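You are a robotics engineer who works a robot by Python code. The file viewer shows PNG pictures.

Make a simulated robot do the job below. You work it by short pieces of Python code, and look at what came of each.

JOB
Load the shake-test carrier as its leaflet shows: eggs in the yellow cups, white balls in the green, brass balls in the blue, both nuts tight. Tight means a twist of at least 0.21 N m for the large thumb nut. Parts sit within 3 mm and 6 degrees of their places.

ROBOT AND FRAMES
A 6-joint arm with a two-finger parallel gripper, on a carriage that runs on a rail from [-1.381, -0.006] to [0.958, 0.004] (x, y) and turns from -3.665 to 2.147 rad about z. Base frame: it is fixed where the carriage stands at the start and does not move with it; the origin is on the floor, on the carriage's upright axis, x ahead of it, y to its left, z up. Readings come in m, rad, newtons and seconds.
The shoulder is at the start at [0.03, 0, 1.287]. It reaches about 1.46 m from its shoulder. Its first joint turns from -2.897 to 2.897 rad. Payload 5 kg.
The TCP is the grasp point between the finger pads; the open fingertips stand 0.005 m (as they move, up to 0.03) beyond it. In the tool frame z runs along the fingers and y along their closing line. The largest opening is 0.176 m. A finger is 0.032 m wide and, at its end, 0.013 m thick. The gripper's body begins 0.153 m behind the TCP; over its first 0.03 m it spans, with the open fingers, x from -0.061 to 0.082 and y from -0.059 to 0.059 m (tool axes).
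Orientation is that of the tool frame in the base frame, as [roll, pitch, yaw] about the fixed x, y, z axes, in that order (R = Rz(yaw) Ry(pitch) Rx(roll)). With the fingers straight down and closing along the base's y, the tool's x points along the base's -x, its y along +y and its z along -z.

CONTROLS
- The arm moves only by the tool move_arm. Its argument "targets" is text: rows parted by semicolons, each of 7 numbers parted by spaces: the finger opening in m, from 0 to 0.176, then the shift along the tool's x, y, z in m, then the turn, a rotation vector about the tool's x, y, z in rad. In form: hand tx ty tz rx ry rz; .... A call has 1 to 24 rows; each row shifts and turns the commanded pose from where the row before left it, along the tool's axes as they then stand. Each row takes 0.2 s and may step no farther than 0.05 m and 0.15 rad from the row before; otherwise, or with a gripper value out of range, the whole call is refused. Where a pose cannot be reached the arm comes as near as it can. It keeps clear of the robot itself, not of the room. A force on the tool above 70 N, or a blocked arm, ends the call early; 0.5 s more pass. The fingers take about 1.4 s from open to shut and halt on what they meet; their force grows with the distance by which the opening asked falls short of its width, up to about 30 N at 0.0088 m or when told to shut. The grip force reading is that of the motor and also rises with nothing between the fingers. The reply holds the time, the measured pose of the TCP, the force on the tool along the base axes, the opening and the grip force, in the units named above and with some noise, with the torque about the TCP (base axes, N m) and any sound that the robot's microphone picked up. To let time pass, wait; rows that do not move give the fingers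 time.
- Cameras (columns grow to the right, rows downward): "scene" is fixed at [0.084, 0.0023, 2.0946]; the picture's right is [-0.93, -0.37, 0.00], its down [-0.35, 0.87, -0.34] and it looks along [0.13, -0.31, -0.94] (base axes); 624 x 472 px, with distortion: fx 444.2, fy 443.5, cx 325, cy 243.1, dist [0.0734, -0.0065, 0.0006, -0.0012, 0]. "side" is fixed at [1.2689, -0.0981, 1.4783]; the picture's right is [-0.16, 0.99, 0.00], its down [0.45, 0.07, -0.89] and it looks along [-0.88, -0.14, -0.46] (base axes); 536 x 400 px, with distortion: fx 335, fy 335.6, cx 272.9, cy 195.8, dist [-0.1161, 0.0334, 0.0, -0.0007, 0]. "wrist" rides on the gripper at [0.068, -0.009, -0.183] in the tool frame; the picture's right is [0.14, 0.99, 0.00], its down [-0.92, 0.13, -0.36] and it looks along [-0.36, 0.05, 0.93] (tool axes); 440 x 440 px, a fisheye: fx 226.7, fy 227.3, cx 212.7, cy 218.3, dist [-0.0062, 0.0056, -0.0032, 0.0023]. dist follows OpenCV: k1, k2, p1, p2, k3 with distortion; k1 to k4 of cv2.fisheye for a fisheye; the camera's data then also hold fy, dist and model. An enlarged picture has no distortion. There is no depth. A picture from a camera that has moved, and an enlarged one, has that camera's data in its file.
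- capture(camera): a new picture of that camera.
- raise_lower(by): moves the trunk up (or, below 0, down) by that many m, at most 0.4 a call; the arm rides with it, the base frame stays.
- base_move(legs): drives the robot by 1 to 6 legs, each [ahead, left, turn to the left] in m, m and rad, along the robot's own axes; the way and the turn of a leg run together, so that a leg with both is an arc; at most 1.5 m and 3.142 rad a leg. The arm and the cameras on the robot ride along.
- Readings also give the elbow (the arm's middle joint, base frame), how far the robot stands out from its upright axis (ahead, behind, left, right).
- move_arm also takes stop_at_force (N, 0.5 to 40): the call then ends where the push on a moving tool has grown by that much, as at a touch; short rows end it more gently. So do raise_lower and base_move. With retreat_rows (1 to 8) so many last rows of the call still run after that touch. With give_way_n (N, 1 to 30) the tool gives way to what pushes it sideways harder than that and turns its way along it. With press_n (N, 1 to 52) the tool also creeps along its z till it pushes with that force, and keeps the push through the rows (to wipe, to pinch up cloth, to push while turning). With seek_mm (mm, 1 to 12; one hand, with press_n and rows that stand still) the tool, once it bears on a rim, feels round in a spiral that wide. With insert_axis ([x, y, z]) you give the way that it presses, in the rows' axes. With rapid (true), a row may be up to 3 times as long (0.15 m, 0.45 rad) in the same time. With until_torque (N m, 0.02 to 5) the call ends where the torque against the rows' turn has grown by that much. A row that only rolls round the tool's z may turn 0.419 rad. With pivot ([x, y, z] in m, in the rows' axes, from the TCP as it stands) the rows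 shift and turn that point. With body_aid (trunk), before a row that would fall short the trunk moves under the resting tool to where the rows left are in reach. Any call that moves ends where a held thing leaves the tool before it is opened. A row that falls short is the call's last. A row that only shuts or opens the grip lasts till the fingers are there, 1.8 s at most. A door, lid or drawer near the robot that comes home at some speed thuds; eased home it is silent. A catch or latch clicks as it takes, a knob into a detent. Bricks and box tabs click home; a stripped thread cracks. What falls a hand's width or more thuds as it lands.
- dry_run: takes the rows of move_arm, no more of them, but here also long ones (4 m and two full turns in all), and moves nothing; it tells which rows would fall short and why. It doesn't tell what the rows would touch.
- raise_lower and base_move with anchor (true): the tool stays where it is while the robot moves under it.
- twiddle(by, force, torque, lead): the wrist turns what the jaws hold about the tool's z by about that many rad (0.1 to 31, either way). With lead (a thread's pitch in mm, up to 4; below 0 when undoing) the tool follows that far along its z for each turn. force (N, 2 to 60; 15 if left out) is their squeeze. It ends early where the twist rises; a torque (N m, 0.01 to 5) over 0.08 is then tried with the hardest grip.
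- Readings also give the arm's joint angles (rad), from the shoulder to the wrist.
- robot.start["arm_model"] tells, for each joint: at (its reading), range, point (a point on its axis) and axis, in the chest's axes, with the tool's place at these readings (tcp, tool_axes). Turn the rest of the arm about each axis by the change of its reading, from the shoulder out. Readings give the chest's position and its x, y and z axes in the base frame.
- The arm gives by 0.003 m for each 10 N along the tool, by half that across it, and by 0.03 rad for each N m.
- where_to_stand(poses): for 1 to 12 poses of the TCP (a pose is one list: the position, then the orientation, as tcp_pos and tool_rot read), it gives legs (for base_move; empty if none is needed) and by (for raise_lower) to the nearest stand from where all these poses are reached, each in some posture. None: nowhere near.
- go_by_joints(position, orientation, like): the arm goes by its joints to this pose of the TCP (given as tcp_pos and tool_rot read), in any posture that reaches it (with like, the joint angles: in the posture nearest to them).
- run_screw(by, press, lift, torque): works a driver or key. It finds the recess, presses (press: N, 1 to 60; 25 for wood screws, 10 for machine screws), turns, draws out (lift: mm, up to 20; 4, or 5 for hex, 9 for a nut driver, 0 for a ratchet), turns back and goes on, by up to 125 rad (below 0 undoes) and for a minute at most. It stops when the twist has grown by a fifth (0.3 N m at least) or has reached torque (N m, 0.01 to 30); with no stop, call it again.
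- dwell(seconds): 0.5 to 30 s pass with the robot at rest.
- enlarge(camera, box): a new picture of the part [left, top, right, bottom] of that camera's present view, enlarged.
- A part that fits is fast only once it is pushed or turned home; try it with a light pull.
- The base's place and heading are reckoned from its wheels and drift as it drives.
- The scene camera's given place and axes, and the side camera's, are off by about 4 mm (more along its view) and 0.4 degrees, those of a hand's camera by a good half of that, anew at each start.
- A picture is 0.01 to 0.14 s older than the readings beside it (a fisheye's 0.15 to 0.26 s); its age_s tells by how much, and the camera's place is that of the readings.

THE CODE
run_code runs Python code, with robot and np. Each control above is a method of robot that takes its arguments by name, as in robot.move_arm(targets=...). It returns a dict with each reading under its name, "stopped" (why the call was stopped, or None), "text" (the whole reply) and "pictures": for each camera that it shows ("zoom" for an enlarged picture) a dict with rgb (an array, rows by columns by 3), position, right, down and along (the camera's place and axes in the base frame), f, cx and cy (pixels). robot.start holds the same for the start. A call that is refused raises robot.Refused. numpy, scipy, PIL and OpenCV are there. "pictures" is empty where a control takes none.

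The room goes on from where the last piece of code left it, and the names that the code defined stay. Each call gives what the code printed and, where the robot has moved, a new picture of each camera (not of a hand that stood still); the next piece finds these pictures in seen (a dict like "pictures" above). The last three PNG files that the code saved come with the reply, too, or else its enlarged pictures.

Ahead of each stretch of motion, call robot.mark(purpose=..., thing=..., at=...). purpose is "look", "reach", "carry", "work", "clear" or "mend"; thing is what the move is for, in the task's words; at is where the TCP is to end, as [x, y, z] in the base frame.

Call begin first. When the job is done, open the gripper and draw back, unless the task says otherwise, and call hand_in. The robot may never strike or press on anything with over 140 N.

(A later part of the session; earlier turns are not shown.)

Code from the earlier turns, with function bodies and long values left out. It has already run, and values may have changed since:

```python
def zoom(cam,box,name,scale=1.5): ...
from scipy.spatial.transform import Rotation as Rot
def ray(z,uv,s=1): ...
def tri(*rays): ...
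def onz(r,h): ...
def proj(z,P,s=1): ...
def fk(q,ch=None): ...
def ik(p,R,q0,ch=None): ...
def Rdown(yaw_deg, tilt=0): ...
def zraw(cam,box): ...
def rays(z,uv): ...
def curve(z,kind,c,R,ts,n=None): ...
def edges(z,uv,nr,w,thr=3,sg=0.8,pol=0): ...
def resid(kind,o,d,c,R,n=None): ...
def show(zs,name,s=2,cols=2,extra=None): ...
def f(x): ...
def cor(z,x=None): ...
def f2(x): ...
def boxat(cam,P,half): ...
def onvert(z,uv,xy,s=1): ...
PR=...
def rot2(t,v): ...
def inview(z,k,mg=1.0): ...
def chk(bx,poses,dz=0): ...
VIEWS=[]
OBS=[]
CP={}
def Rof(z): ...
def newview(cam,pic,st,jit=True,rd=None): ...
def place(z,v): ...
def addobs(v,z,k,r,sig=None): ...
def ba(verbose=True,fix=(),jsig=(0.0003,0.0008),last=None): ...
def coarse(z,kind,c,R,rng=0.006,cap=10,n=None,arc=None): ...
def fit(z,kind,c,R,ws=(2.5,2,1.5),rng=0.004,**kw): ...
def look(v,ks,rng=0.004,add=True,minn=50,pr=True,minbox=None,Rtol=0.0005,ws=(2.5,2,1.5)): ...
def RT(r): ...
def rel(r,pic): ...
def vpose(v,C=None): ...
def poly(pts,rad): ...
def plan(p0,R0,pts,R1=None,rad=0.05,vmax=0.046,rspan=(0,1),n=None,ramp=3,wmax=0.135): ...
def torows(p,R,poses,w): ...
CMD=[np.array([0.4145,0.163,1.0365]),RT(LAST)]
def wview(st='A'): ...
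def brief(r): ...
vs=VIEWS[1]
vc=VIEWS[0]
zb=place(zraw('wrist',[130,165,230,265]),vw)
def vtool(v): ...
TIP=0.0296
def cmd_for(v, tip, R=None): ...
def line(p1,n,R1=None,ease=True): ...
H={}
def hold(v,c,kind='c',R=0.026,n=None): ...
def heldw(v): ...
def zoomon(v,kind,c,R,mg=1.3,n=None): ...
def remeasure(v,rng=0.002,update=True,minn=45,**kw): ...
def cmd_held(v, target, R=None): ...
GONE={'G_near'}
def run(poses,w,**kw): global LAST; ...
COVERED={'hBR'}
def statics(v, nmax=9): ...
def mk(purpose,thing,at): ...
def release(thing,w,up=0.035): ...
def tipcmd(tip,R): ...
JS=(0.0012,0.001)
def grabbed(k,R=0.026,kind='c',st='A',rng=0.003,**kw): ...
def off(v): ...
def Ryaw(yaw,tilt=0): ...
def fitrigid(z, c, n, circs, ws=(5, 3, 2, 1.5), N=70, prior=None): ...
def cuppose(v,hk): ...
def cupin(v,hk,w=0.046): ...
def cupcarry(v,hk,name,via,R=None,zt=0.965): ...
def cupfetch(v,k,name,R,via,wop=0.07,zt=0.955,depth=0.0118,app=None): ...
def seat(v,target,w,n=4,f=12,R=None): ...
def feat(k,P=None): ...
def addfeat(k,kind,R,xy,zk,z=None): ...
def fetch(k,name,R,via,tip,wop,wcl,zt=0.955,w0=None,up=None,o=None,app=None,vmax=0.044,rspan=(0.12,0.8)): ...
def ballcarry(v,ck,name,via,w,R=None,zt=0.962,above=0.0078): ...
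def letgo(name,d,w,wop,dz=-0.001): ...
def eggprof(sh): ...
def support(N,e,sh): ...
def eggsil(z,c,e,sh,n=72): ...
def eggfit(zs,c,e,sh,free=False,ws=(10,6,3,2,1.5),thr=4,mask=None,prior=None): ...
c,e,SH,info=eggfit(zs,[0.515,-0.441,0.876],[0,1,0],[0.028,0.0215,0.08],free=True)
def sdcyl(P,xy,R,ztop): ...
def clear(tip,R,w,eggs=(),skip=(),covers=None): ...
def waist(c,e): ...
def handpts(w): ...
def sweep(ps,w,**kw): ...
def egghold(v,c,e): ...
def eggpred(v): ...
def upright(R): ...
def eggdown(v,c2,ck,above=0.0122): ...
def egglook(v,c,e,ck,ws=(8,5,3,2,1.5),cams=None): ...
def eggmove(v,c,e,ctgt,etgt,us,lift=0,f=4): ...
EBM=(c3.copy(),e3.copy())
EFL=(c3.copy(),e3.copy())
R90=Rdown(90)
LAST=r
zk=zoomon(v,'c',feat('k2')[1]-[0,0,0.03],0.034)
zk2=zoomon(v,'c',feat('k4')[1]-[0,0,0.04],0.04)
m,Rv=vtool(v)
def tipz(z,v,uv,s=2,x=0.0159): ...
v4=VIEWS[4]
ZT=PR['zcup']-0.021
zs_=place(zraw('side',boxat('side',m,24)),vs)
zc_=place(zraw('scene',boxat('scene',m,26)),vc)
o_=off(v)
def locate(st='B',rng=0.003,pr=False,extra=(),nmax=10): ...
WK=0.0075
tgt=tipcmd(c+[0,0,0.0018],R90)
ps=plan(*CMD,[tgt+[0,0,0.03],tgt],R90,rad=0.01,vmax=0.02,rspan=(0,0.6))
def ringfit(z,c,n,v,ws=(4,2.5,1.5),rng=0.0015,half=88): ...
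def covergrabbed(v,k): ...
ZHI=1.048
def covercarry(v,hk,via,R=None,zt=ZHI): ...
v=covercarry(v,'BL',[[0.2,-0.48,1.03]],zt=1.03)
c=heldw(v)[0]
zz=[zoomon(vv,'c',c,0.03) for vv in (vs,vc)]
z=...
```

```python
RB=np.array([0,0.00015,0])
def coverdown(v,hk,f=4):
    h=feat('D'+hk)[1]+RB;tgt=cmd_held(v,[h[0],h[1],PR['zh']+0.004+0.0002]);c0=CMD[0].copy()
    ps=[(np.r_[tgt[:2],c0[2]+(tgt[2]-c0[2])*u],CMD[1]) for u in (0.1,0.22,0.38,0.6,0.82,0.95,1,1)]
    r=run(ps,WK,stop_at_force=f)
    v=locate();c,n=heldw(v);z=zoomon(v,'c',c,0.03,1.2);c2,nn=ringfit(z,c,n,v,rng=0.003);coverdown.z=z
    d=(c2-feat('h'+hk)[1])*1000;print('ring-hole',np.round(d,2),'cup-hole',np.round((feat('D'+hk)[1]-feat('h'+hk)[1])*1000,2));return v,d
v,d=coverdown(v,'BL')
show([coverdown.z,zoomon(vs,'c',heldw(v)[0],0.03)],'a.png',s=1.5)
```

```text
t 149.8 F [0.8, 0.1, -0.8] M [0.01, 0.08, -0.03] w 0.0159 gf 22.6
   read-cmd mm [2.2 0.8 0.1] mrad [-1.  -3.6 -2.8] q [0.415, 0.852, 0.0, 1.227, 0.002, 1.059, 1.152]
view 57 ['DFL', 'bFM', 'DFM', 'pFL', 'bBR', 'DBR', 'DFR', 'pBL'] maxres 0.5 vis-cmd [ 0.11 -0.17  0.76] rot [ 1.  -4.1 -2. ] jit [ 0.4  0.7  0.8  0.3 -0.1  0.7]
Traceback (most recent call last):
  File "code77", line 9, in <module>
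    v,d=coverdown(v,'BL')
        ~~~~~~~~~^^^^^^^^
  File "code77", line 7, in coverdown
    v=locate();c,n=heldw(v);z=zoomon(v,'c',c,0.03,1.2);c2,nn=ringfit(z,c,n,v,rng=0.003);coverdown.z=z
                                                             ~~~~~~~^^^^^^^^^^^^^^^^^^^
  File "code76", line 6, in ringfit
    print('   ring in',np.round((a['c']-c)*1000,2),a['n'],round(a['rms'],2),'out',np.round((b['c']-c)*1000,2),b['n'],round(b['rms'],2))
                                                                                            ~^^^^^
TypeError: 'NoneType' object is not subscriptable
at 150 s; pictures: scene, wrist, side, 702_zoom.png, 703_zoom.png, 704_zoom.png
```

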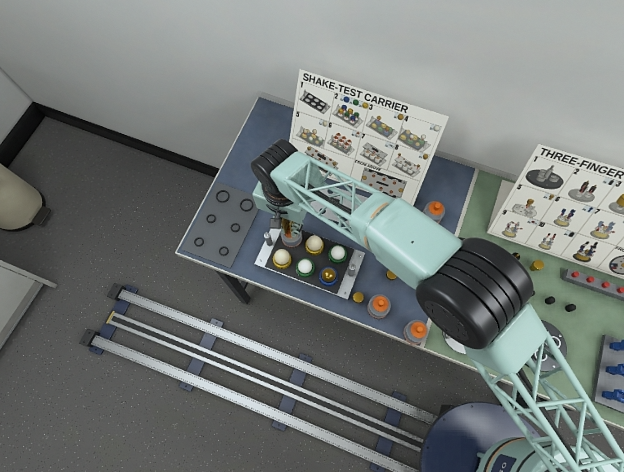

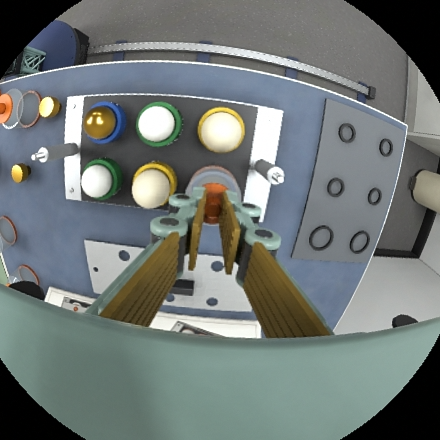

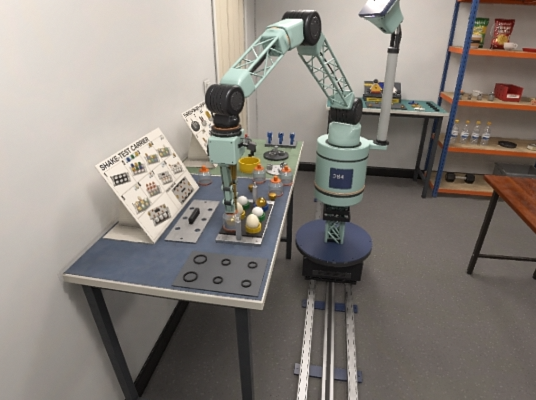

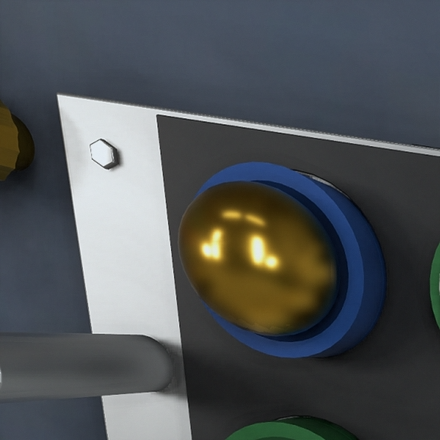

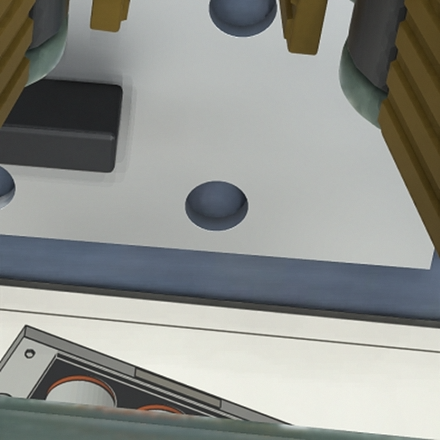

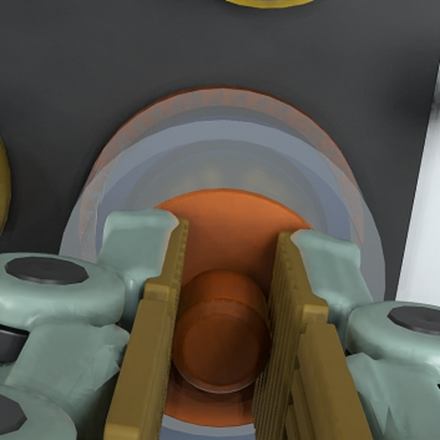

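```python
def coverdown(v,hk,f=4):
    h=feat('D'+hk)[1]+RB;tgt=cmd_held(v,[h[0],h[1],PR['zh']+0.004]);c0=CMD[0].copy()
    ps=[(np.r_[tgt[:2],c0[2]+(tgt[2]-c0[2])*u],CMD[1]) for u in (0.1,0.22,0.38,0.6,0.82,0.95,1,1)]
    r=run(ps,WK,stop_at_force=f)
    v=locate();c,n=heldw(v);coverdown.z=zoomon(v,'c',c,0.03,1.2)
    d=(c-feat('h'+hk)[1])*1000;print('ring-hole',np.round(d,2),'cup-hole',np.round((feat('D'+hk)[1]-feat('h'+hk)[1])*1000,2));return v,d
def coverrel(hk):
    mk('clear','cover',CMD[0]+[0,0,0.03]);r=run([(CMD[0].copy(),CMD[1].copy())],0.03);H.clear()
    addfeat('K'+hk,'c',0.021,feat('D'+hk)[1],'zk2',PR['zh']+PR['zdisc']-ZT)
def coverfetch(v,k,via,zt=0.995,R=None):
    R=R90 if R is None else R
    c=feat(k)[1];tgt=tipcmd(c+[0,0,0.0018],R)-off(v)*[1,1,0.5];mk('reach','cover',tgt)
    ps=plan(*CMD,[np.r_[CMD[0][:2],zt]]+via+[np.r_[tgt[:2],zt-0.008],tgt],R,rad=0.025,vmax=0.044,ramp=4)
    r=run(ps+[ps[-1]]*3,[0.03]*len(ps)+[WK]*3);assert 0.013<r['gripper_width']<0.017
    GONE.add(k);H.update(tmp=1);v=locate();covergrabbed(v,k);return v
v=VIEWS[-1];print((heldw(v)[0]-feat('hBL')[1])*1000)
coverrel('BL')
v=coverfetch(v,'k1',[],zt=1.0)
print(look(vc,['KBL'],rng=0.002).keys(),look(vs,['KBL'],rng=0.002).keys())
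v=covercarry(v,'BM',[[0.12,-0.50,1.04]],zt=1.04)
show([covergrabbed.z,covercarry.z,zoomon(vs,'c',heldw(v)[0],0.05)],'a.png',s=1.2,cols=3)
```

```text
[-0.3002 -0.8696  5.6906]
t 150.6 F [-0.7, 0.1, -0.2] M [-0.01, 0.0, -0.02] w 0.0295 gf 0.0
   > mean force: [0.07, -0.1, -0.21]
   read-cmd mm [1.9 1.2 0.1] mrad [-1.  -3.6 -2.8] q [0.415, 0.852, 0.0, 1.227, 0.002, 1.059, 1.154]
t 155.4 F [0.4, 1.0, 1.1] M [0.02, 0.01, -0.02] w 0.0159 gf 21.4
   > mean force: [0.18, 0.06, 0.11]
   read-cmd mm [2.1 1.6 0.3] mrad [ 1.  -3.6 -2.8] q [0.88, 0.656, 0.0, 1.7, 0.003, 0.784, 0.686]
view 58 ['k3', 'psR', 'nutA', 'pBR', 'pFR', 'pBM', 'pFM', 'pBL'] maxres 1.0 vis-cmd [-0.39 -0.38 -0.13] rot [ 2.3 -3.4 -1.7] jit [ 0.8 -0.1  0.1 -0.2 -0.9  0.7]
   ring in [-0.82 -0.37  0.  ] 67 0.24 out [-0.81 -0.35  0.  ] 66 0.24
ring in tool [-0.26 -0.51 57.28]
scene KBL [-0.32 -0.02] R 21.0 86 0.1 
side KBL [-2.08 -0.32] R 21.06 80 0.15 
dict_keys(['KBL']) dict_keys(['KBL'])
t 159.1 F [0.9, -0.8, -1.4] M [0.0, 0.01, 0.01] w 0.0159 gf 21.2
   > mean force: [0.36, 0.28, -0.49]
   read-cmd mm [ 2.   0.8 -0.5] mrad [ 1.  -3.6 -2.8] q [0.447, 0.742, 0.0, 1.421, 0.003, 0.977, 1.119]
view 59 ['KBL', 'bFM', 'bBR', 'DFM', 'DBR', 'bFR', 'DFR', 'DFL', 'pFM', 'nutB'] maxres 0.8 vis-cmd [-0.08 -0.31 -0.7 ] rot [ 3.1 -5.  -1.7] jit [ 0.5 -0.4 -0.9  0.5 -0.   1.3]
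   ring in [ 0.07 -0.01  0.  ] 59 0.3 out [0.11 0.   0.  ] 53 0.36
ring-cup [0.47 0.1  8.43] axis [-0.0015 -0.0008  1.    ]
at 159 s; pictures: scene, wrist, side, a.png
```

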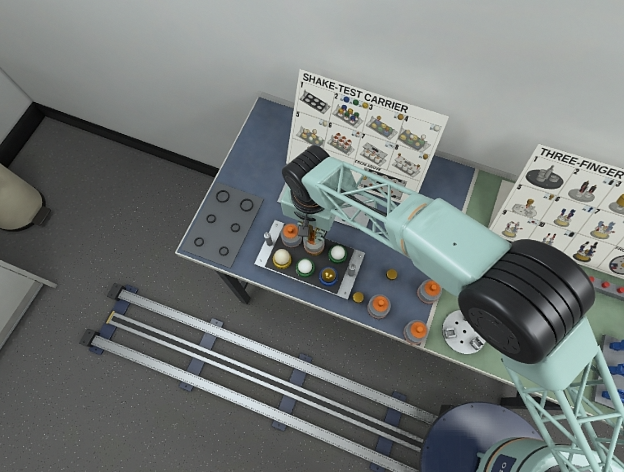

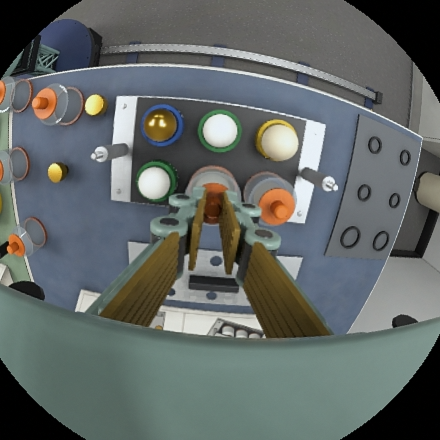

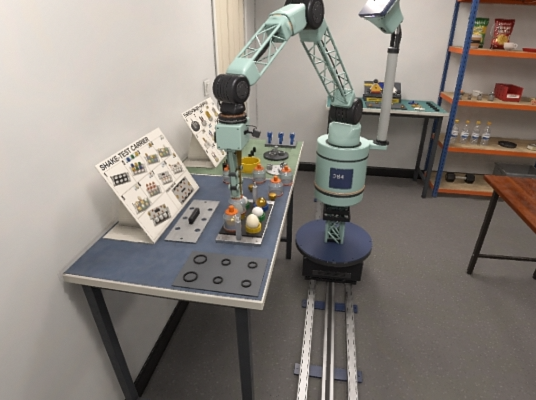

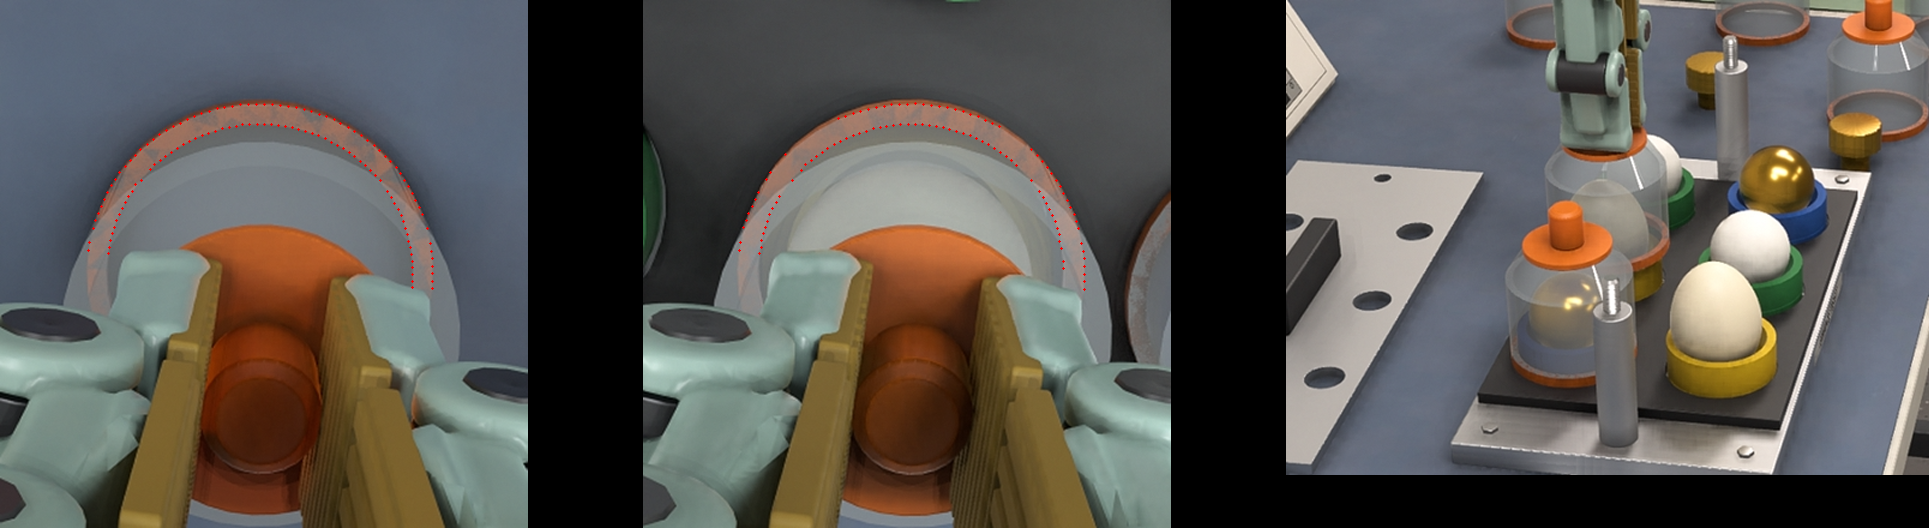

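```python
print(PR['zk2'],PR['zdisc'],PR['zh'],(feat('KBL')[1]-feat('hBL')[1])*1000)
v,d=coverdown(v,'BM');assert d[2]<6.6 and abs(LAST['force'][2])<5
coverrel('BM')
v=coverfetch(v,'k3',[],zt=1.0)
look(vc,['KBM'],rng=0.002);look(vs,['KBM'],rng=0.002)
zE=[zoomon(vv,'s',EBM[0],0.03) for vv in (vs,vc)]
v=covercarry(v,'BR',[[0.1,-0.47,1.045]],zt=1.045)
show([covercarry.z]+zE,'a.png',s=1.0,cols=3)
```

```text
0.9287402616111919 0.910805188186761 0.8677791969783989 [-0.46   -0.3006 60.9611]
t 160.9 F [-0.3, -0.1, 0.3] M [-0.02, 0.01, -0.01] w 0.0159 gf 21.2
   read-cmd mm [ 0.6  1.7 -0.4] mrad [ 2.  -2.6 -0.8] q [0.449, 0.756, 0.0, 1.438, 0.003, 0.946, 1.119]
view 60 ['KBL', 'bFM', 'bBR', 'DFM', 'DBR', 'bFR', 'DFR', 'DFL', 'pFM', 'nutB'] maxres 0.7 vis-cmd [-0.73  0.32  0.33] rot [ 1.4 -2.5 -1.3] jit [ 0.4 -0.8 -0.   0.2 -0.6  0.3]
ring-hole [-0.82  0.16  5.04] cup-hole [-0.03 -0.52 15.99]
t 161.7 F [0.0, -0.2, 0.7] M [-0.01, 0.01, -0.01] w 0.0296 gf 0.1
   > mean force: [0.1, -0.08, 0.43]
   read-cmd mm [ 0.6  1.7 -0.4] mrad [ 2.  -2.6 -0.8] q [0.449, 0.756, 0.0, 1.438, 0.003, 0.946, 1.119]
t 166.0 F [0.1, 0.5, -0.5] M [0.0, -0.02, 0.0] w 0.0157 gf 21.0
   > mean force: [-0.19, 0.1, 0.1]
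   read-cmd mm [ 2.1  1.8 -0. ] mrad [ 2.  -2.6  0.2] q [0.82, 0.546, 0.0, 1.941, 0.005, 0.656, 0.744]
view 61 ['k4', 'nutA', 'psR', 'pFR', 'bBR', 'DBR', 'pBR', 'pFM', 'pBM', 'pFL'] maxres 0.4 vis-cmd [ 0.09 -0.59  0.17] rot [ 2.8 -2.8 -0.8] jit [ 0.1  0.3 -0.   0.2 -0.2 -0.1]
   ring in [ 0.42 -0.44  0.  ] 66 0.22 out [ 0.42 -0.4   0.  ] 68 0.26
ring in tool [ 0.29 -0.56 57.79]
scene KBM [-1.    0.82] R 21.26 90 0.34 
side KBM [-0.93  0.51] R 21.04 79 0.2 
t 169.2 F [0.4, 0.6, -1.6] M [-0.05, -0.03, 0.01] w 0.0157 gf 21.0
   > mean force: [0.11, -0.39, -0.94]
   read-cmd mm [ 1.5  1.2 -2.4] mrad [ 2.  -4.6  0.2] q [0.487, 0.654, 0.0, 1.607, 0.003, 0.878, 1.077]
view 62 ['KBM', 'DFR', 'bFM', 'DFM', 'KBL', 'pFR', 'nutB', 'DFL', 'nutA'] maxres 0.8 vis-cmd [ 0.07  0.27 -1.26] rot [ 3.2 -5.1 -1.1] jit [-1.   0.   1.1  0.1  0.5 -0.9]
   ring in [ 0.06 -0.02  0.  ] 63 0.28 out [0.11 0.04 0.  ] 65 0.44
ring-cup [0.17 0.87 7.58] axis [-0.0023 -0.0004  1.    ]
at 169 s; pictures: scene, wrist, side, a.png
```

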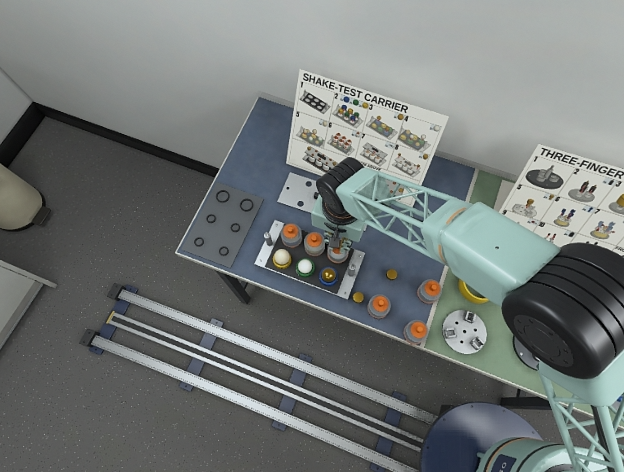

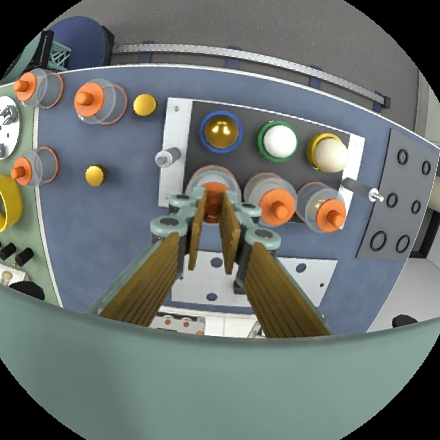

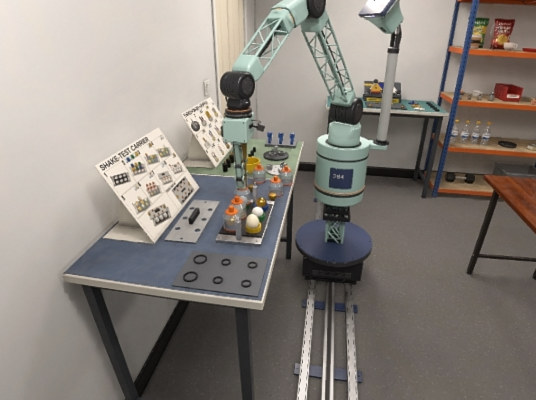

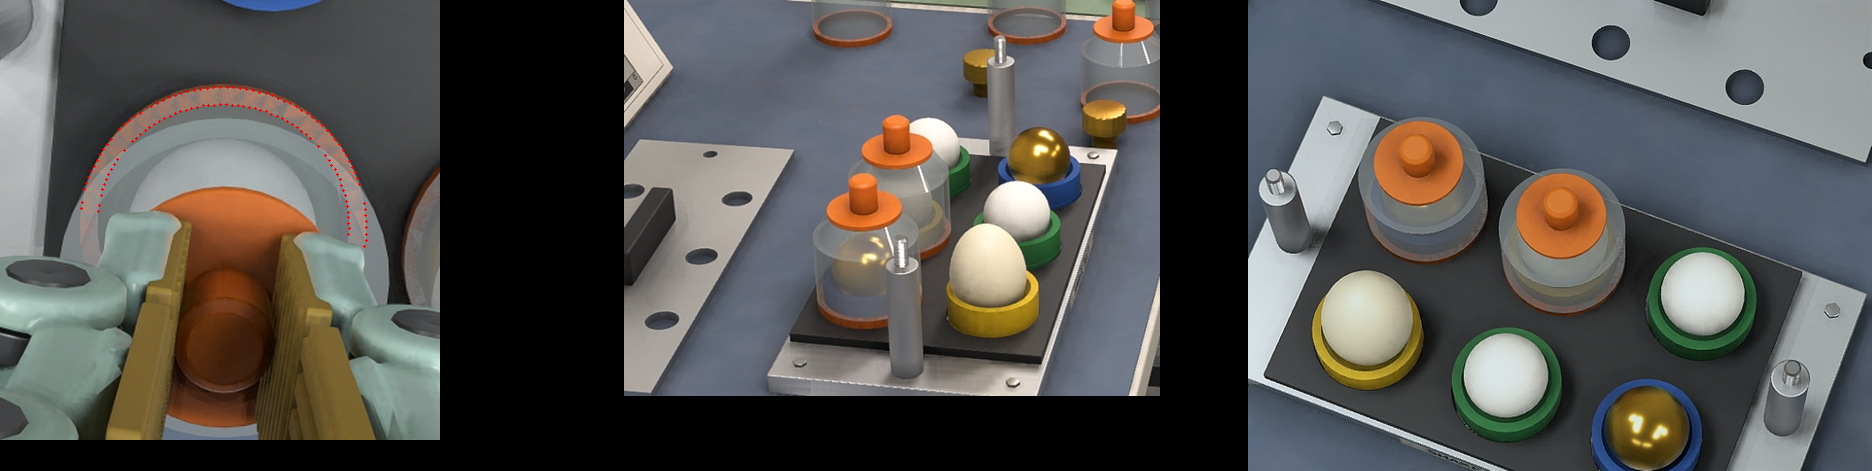

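```python
v,d=coverdown(v,'BR');assert d[2]<6.6 and abs(LAST['force'][2])<5
coverrel('BR')
v=coverfetch(v,'k4',[],zt=1.0)
look(vc,['KBR'],rng=0.002);look(vs,['KBR'],rng=0.002)
v=covercarry(v,'FL',[[0.05,-0.32,1.052]],zt=1.052)
c=heldw(v)[0];zz=[zoomon(vv,'c',c,0.03) for vv in (vs,vc)]
for z in zz:
    r1=fit(z,'c',c,0.0299,rng=0.001,freeR=False)
    if r1: print(z['cam'],(r1['c']-c)*1000,r1['n'])
show([covercarry.z]+zz,'a.png',s=1.0,cols=3)
```

```text
t 171.0 F [-0.4, 0.0, 0.0] M [0.02, -0.01, -0.02] w 0.0157 gf 20.9
   read-cmd mm [ 0.3  0.6 -1.2] mrad [ 4.  -2.6  0.2] q [0.489, 0.67, 0.0, 1.62, 0.005, 0.85, 1.075]
view 63 ['KBM', 'DFR', 'bFM', 'DFM', 'pFR', 'KBL', 'nutB', 'DFL', 'nutA'] maxres 0.8 vis-cmd [-0.75 -0.24  0.06] rot [ 3.9 -4.6 -0.8] jit [ 0.8  0.2  0.4 -0.9  0.1 -0.5]
ring-hole [-1.62 -0.47  5.33] cup-hole [-0.77 -0.14 15.99]
t 171.8 F [0.9, 0.3, 1.3] M [0.01, 0.0, 0.01] w 0.0296 gf 0.0
   > mean force: [0.03, 0.08, -0.12]
   read-cmd mm [ 0.3  0.6 -1.4] mrad [ 2.  -2.6  0.2] q [0.489, 0.67, 0.0, 1.62, 0.005, 0.85, 1.075]
t 175.8 F [0.1, -0.5, 0.0] M [-0.03, 0.0, -0.01] w 0.0155 gf 21.3
   > mean force: [0.34, 0.05, -0.41]
   read-cmd mm [ 0.1  2.8 -0.5] mrad [ 1.   0.6 -0.8] q [0.702, 0.433, 0.0, 2.187, 0.0, 0.525, 0.864]
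view 64 ['nutA', 'k6', 'k5', 'nutB', 'KBR', 'bFR', 'DFR', 'pFR', 'DFM'] maxres 1.6 vis-cmd [-0.95  0.05 -0.74] rot [ 1.4 -0.5  0.6] jit [-0.2 -0.  -0.3 -0.6 -0.1 -0.6]
   ring in [-0.17 -0.36  0.  ] 65 0.26 out [-0.19 -0.33  0.  ] 62 0.23
ring in tool [-0.71 -0.01 57.  ]
scene KBR [-0.07  0.22] R 21.26 90 0.35 
side KBR [ 0.14 -0.19] R 21.12 81 0.16 
t 180.1 F [-0.5, 0.2, 0.7] M [-0.03, -0.03, 0.0] w 0.0155 gf 21.5
   > mean force: [0.25, -0.08, -0.71]
   read-cmd mm [1.9 0.9 1.1] mrad [ 1.  -1.6 -0.8] q [0.342, 0.798, 0.0, 1.299, 0.002, 1.047, 1.223]
view 65 ['KBL', 'bFM', 'DFM', 'bFR', 'DFR', 'KBR', 'pFL', 'nutB', 'k5', 'nutA'] maxres 1.0 vis-cmd [ 0.51  0.4  -0.24] rot [ 1.2 -1.5  0.5] jit [ 0.3 -0.7 -0.9  0.6  1.3  0.6]
   ring in [ 0.16 -0.02  0.  ] 63 0.32 out [0.14 0.17 0.  ] 34 0.41
ring-cup [1.69 0.31 9.48] axis [-0.001   0.0002  1.    ]
side [-0.872   0.0129  0.    ] 62
scene [-0.5351  0.2255  0.    ] 51
at 180 s; pictures: scene, wrist, side, a.png
```

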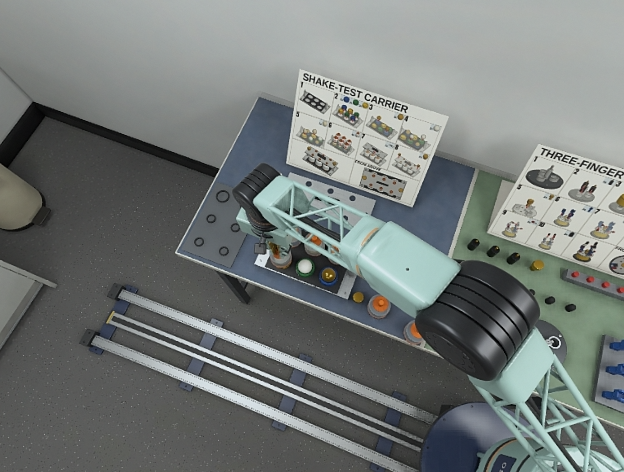

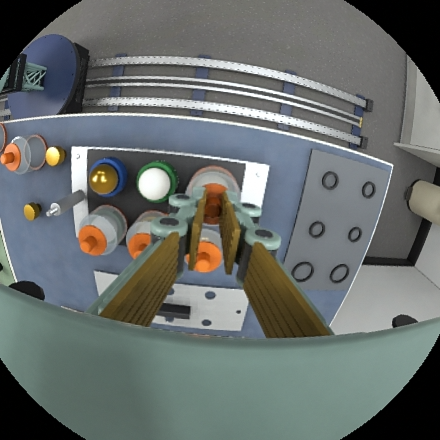

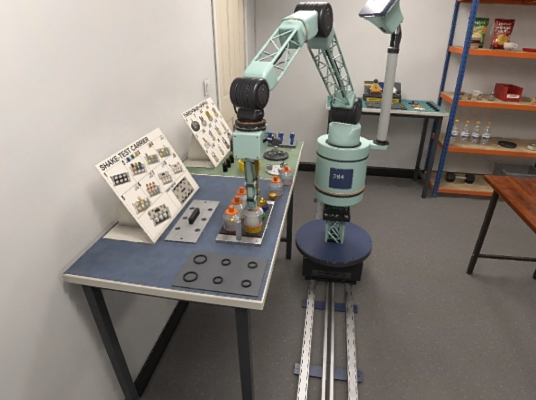

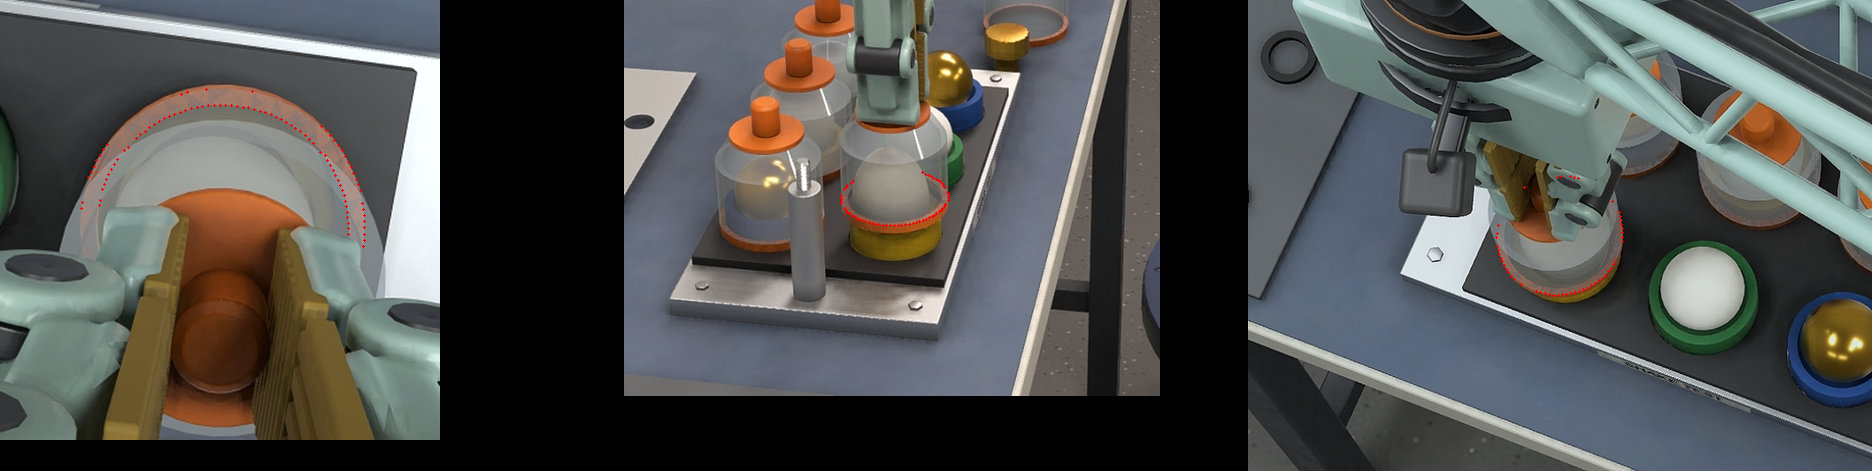

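```python
c0=CMD[0].copy();p1=c0+[-0.0008,-0.0002,-0.004]
r=run([(c0+[-0.0008,-0.0002,-0.002],CMD[1]),(p1,CMD[1]),(p1,CMD[1]),(p1,CMD[1])],WK,stop_at_force=4)
v=locate();c,n=heldw(v);print('ring-cup',np.round((c-feat('DFL')[1])*1000,2))
for vv in (vs,vc):
    z=zoomon(vv,'c',c,0.03);r1=fit(z,'c',c,0.0299,rng=0.001,freeR=False)
    if r1: print(z['cam'],(r1['c']-c)*1000,r1['n'])
v,d=coverdown(v,'FL');assert d[2]<6.6 and abs(LAST['force'][2])<5
show([coverdown.z,zoomon(vs,'c',heldw(v)[0],0.03)],'a.png',s=1.5)
```

```text
t 181.1 F [0.8, -0.5, -0.5] M [-0.03, -0.01, 0.0] w 0.0155 gf 20.7
   > mean force: [0.02, -0.33, -0.46]
   read-cmd mm [ 1.6  1.8 -0.6] mrad [ 1.  -1.6 -0.8] q [0.342, 0.799, 0.0, 1.306, 0.002, 1.038, 1.223]
view 66 ['KBL', 'bFM', 'DFM', 'DFR', 'KBR', 'pFL', 'nutB', 'k5', 'nutA'] maxres 0.7 vis-cmd [-0.27  0.36 -0.36] rot [ 1.7 -0.9  0.7] jit [-0.6  0.5  0.7 -0.   0.9 -0.6]
ring-cup [0.07 0.1  5.37]
side [-0.5966 -0.1968  0.    ] 63
scene [-0.0385  0.0638  0.    ] 51
t 184.0 F [-0.2, 0.3, 0.9] M [-0.01, 0.06, -0.03] w 0.0155 gf 20.6
   > stopped in row 8: the force on the tool changed by as much as was asked; the commanded pose now lies on the row's line, as far along as the tool got
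   read-cmd mm [ 2.9  0.6 -0.3] mrad [ 1.   0.6 -0.8] q [0.342, 0.813, 0.0, 1.314, 0.002, 1.018, 1.223]
view 67 ['KBL', 'bFM', 'DFM', 'bFR', 'DFR', 'KBR', 'pFL', 'nutB', 'k5', 'nutA'] maxres 1.4 vis-cmd [ 0.51 -0.44  0.77] rot [ 2.5 -0.3 -0.1] jit [-0.7  0.4 -1.2 -0.4 -0.1  1. ]
ring-hole [ 0.2  -0.47  5.13] cup-hole [-0.53  0.14 15.98]
at 184 s; pictures: scene, wrist, side, a.png
```

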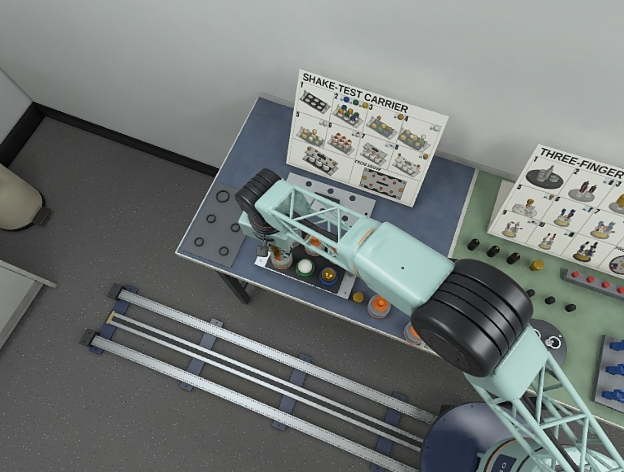

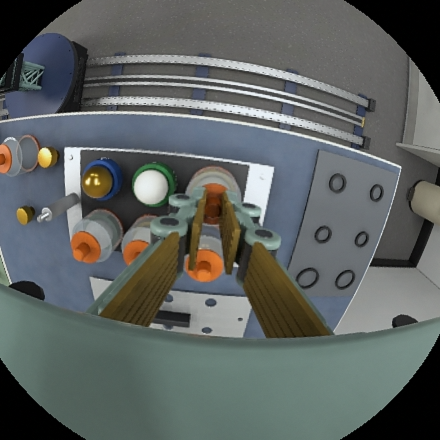

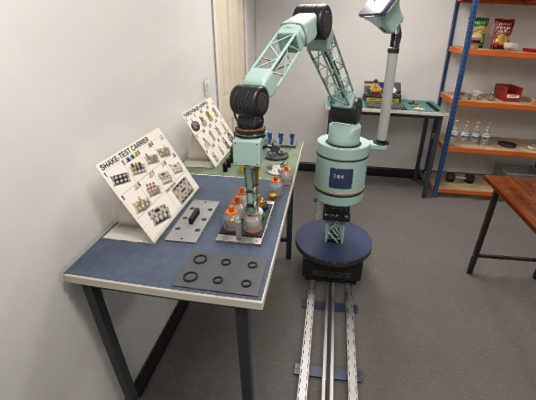

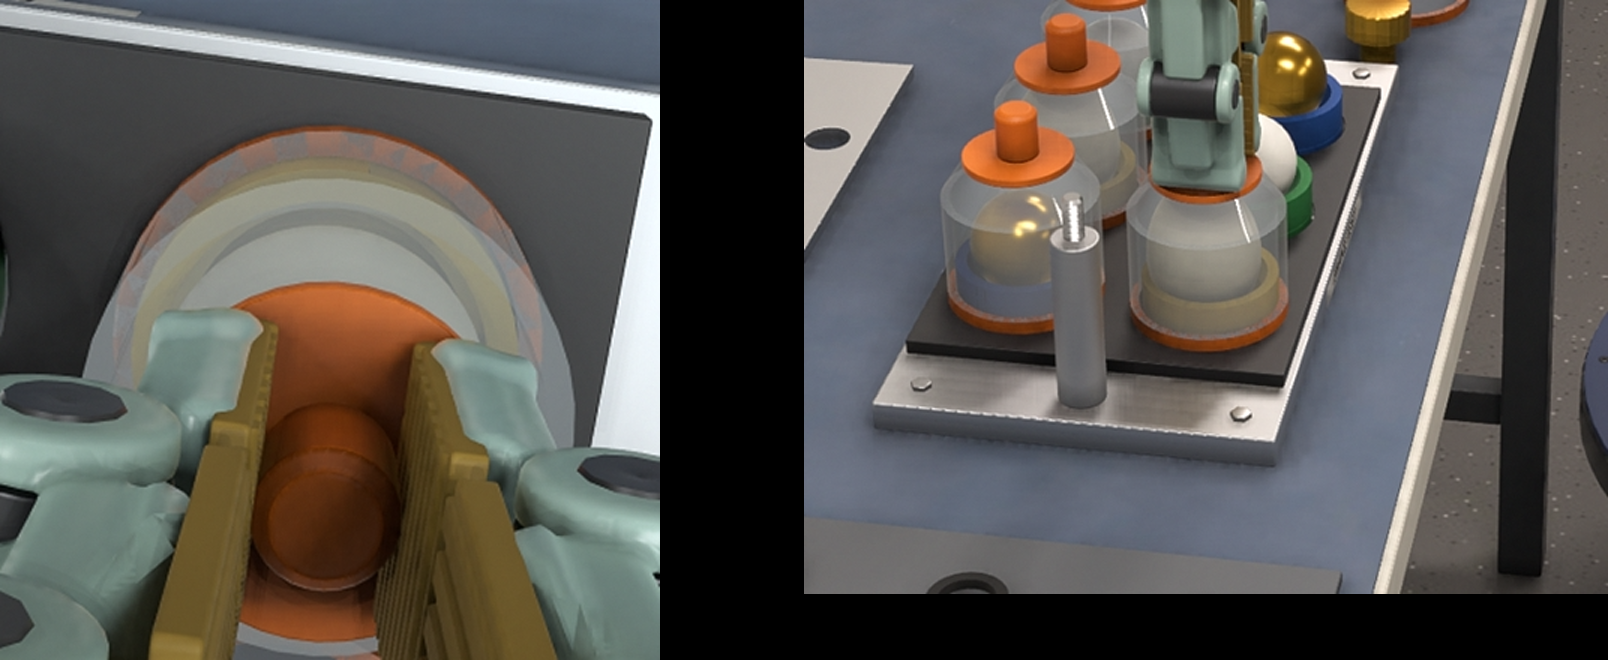

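```python
coverrel('FL')
v=coverfetch(v,'k5',[],zt=1.0)
look(vc,['KFL'],rng=0.002);look(vs,['KFL'],rng=0.002)
zE=[zoomon(vv,'s',EFL[0],0.03) for vv in (vs,vc)]
c_,e_,_,info=eggfit(zE[:1],*EFL,SH,ws=(4,3,2,1.5),thr=2);print('egg FL',(c_-feat('hFL')[1])*1000,e_,info)
v=covercarry(v,'FM',[],zt=1.052)
RB=np.array([0.0003,0.00015,0])
v,d=coverdown(v,'FM');assert d[2]<6.6 and abs(LAST['force'][2])<5
show([coverdown.z]+zE,'a.png',s=1.0,cols=3)
```

```text
t 184.6 F [0.6, -0.4, -0.4] M [0.04, -0.04, 0.01] w 0.0295 gf 0.1
   > mean force: [-0.05, -0.04, 0.34]
   read-cmd mm [ 2.8  0.6 -0.2] mrad [ 1.   0.6 -0.8] q [0.342, 0.813, 0.0, 1.312, 0.002, 1.018, 1.223]
t 188.5 F [0.6, 0.3, -1.5] M [0.05, -0.02, -0.02] w 0.016 gf 21.2
   > mean force: [-0.05, -0.09, 0.22]
   read-cmd mm [2.7 1.1 1.6] mrad [ 1.   0.6 -0.8] q [0.468, 0.476, 0.0, 2.08, 0.002, 0.588, 1.096]
view 68 ['k6', 'bFR', 'DFR', 'bFM', 'DFM', 'KFL'] maxres 0.6 vis-cmd [ 0.93 -0.9   2.57] rot [3.  0.9 0.4] jit [ 0.1 -0.1 -1.   0.   0.1 -0.1]
   ring in [ 0.23 -0.14  0.  ] 67 0.24 out [ 0.22 -0.11  0.  ] 68 0.27
ring in tool [ 0.14 -0.14 59.97]
scene KFL [-0.11  0.08] R 20.98 72 0.19 
side KFL [ 0.25 -0.09] R 21.02 78 0.22 
egg FL [ 3.4539 -1.4224 29.6785] [ 0.1835 -0.0337  0.9824] [(39, 0.39)]
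t 192.2 F [-0.7, -0.7, -1.0] M [0.0, -0.03, 0.01] w 0.016 gf 21.2
   > mean force: [0.32, 0.14, -0.73]
   read-cmd mm [1.3 0.6 1.9] mrad [ 1.   0.6 -0.8] q [0.374, 0.698, 0.0, 1.508, 0.002, 0.937, 1.192]
view 69 ['KBM', 'KFL', 'bFR', 'DFR', 'nutB', 'pFM', 'nutA'] maxres 0.3 vis-cmd [0.57 0.3  1.16] rot [2.6 0.5 0.7] jit [ 1.5  0.1 -1.1  0.2 -0.3 -0. ]
   ring in [-0.03  0.01  0.  ] 65 0.31 out [-0.01  0.06  0.  ] 48 0.43
ring-cup [-0.36  1.18  7.58] axis [-0.0005  0.0003  1.    ]
t 194.0 F [-0.8, 1.0, 1.4] M [0.0, 0.01, 0.0] w 0.016 gf 20.9
   read-cmd mm [2.2 0.  2.2] mrad [ 1.   0.6 -0.8] q [0.374, 0.716, 0.0, 1.517, 0.002, 0.911, 1.192]
view 70 ['KBM', 'KFL', 'bFR', 'DFR', 'nutB', 'pFM', 'nutA'] maxres 0.6 vis-cmd [-0.21 -0.26  2.15] rot [2.9 2.4 0.2] jit [ 0.4 -1.1  1.2 -0.  -0.6  0.4]
ring-hole [-1.12 -0.73  4.99] cup-hole [-0.53 -0.35 15.98]
at 194 s; pictures: scene, wrist, side, a.png
```

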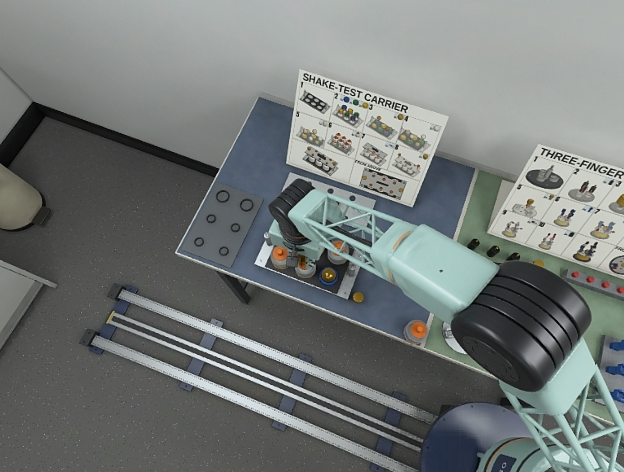

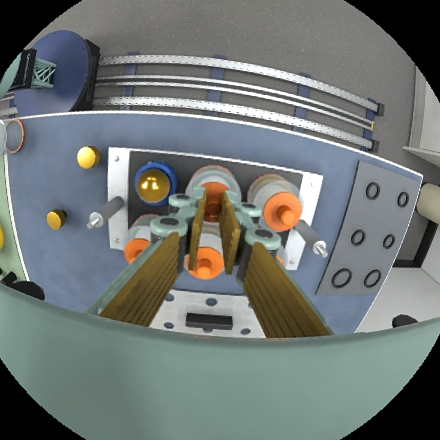

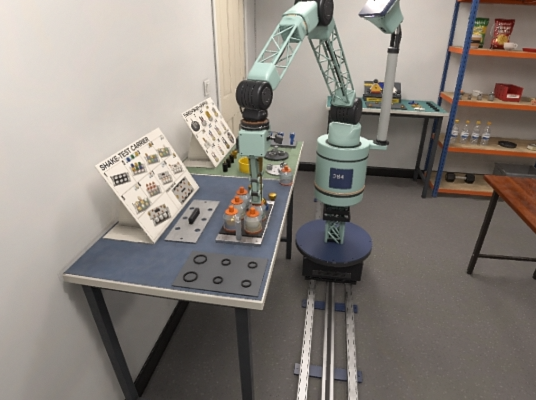

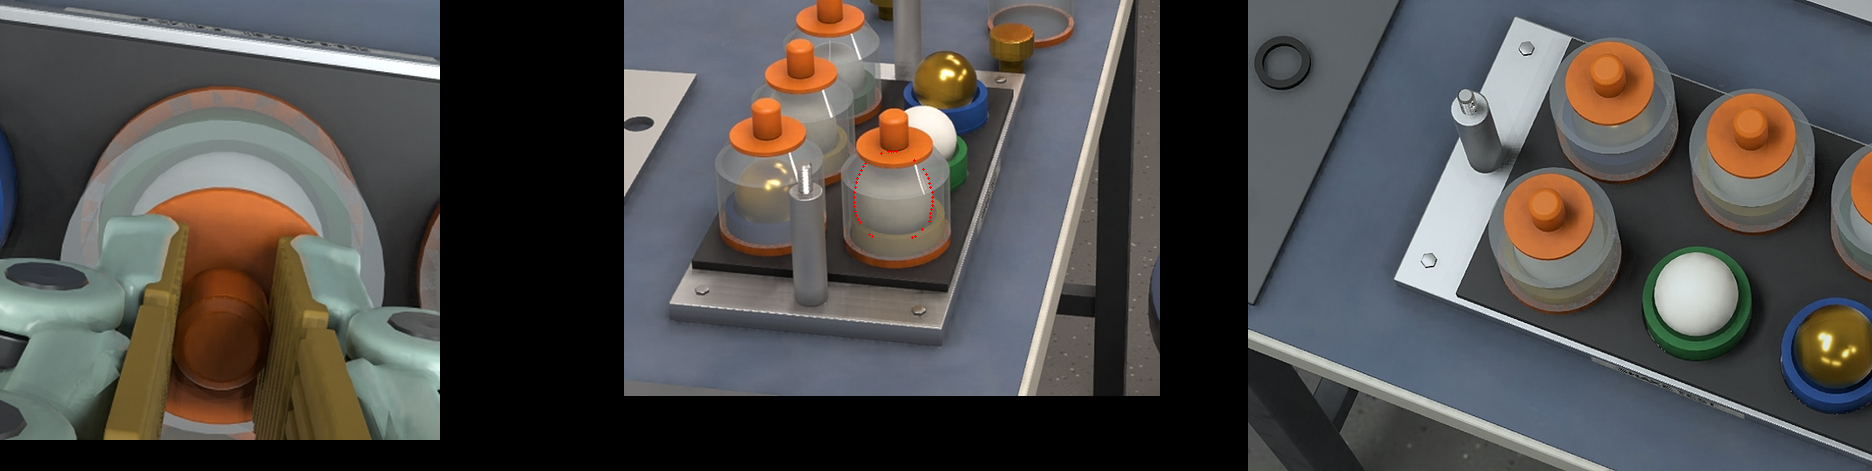

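```python
coverrel('FM')
CMD[0]=CMD[0]+[0,0,0.0015];v['rd']['cmd'][0]=v['rd']['cmd'][0]+[0,0,0.0015]
v=coverfetch(v,'k6',[[0.1,-0.28,1.0]],zt=1.0)
look(vc,['KFM'],rng=0.002);look(vs,['KFM'],rng=0.002)
v=covercarry(v,'FR',[[0.1,-0.28,1.045]],zt=1.045)
v,d=coverdown(v,'FR');assert d[2]<6.6 and abs(LAST['force'][2])<5
show([coverdown.z,zoomon(vs,'c',heldw(v)[0]+[0.05,-0.03,0.03],0.07)],'a.png',s=1.5)
```

```text
t 194.6 F [-0.1, 0.2, 0.2] M [-0.03, -0.02, 0.0] w 0.0294 gf 0.1
   > mean force: [-0.01, 0.17, 0.45]
   read-cmd mm [1.5 0.8 1.2] mrad [ 1.   2.6 -0.8] q [0.374, 0.717, 0.0, 1.518, 0.0, 0.909, 1.192]
t 198.7 F [-0.3, 0.5, -0.3] M [0.0, 0.02, 0.0] w 0.0161 gf 21.2
   > mean force: [-0.3, -0.04, 0.3]
   read-cmd mm [1.7 0.4 1.2] mrad [ 1.   2.6 -0.8] q [0.52, 0.365, 0.0, 2.325, 0.0, 0.457, 1.045]
view 71 ['nutB', 'bFR', 'DFR'] maxres 1.0 vis-cmd [ 0.56 -0.53  0.64] rot [4.1 1.5 0.5] jit [ 0.1  0.3 -0.6  0.1  0.1 -0.1]
   ring in [0.58 0.2  0.  ] 65 0.26 out [0.57 0.24 0.  ] 54 0.32
ring in tool [ 0.23 -0.11 58.11]
scene KFM [-0.65  0.06] R 21.2 89 0.39 
side KFM [-0.42 -0.3 ] R 21.16 72 0.21 
t 202.1 F [-0.2, -0.7, -0.8] M [0.02, 0.01, -0.04] w 0.0161 gf 20.8
   > mean force: [-0.22, -0.6, -0.7]
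   read-cmd mm [ 2.1  0.3 -0.3] mrad [ 1.   2.6 -0.8] q [0.407, 0.616, 0.0, 1.682, 0.002, 0.846, 1.159]
view 72 ['KFM', 'KBR', 'nutB', 'KFL', 'nutA', 'pFR'] maxres 1.5 vis-cmd [ 0.04 -0.5  -0.11] rot [3.1 0.3 1. ] jit [-0.3  0.2  0.7  0.3  0.9 -0.4]
   ring in [-0.01  0.    0.  ] 64 0.25 out [0.01 0.07 0.  ] 48 0.39
ring-cup [-0.46 -0.02  8.24] axis [-0.0011  0.001   1.    ]
t 203.8 F [-0.2, 0.7, 0.4] M [0.0, 0.02, 0.0] w 0.0161 gf 21.0
   read-cmd mm [2.2 0.5 1.5] mrad [ 1.   2.6 -0.8] q [0.407, 0.635, 0.0, 1.693, 0.002, 0.817, 1.159]
view 73 ['KFM', 'KBR', 'nutB', 'KFL', 'nutA', 'pFR'] maxres 0.8 vis-cmd [ 0.24 -0.17  1.42] rot [2.5 2.5 0.6] jit [-0.1  0.5 -0.7 -0.  -0.4  0.5]
ring-hole [ 0.55 -0.07  5.53] cup-hole [ 0.18 -0.51 15.98]
at 204 s; pictures: scene, wrist, side, a.png
```

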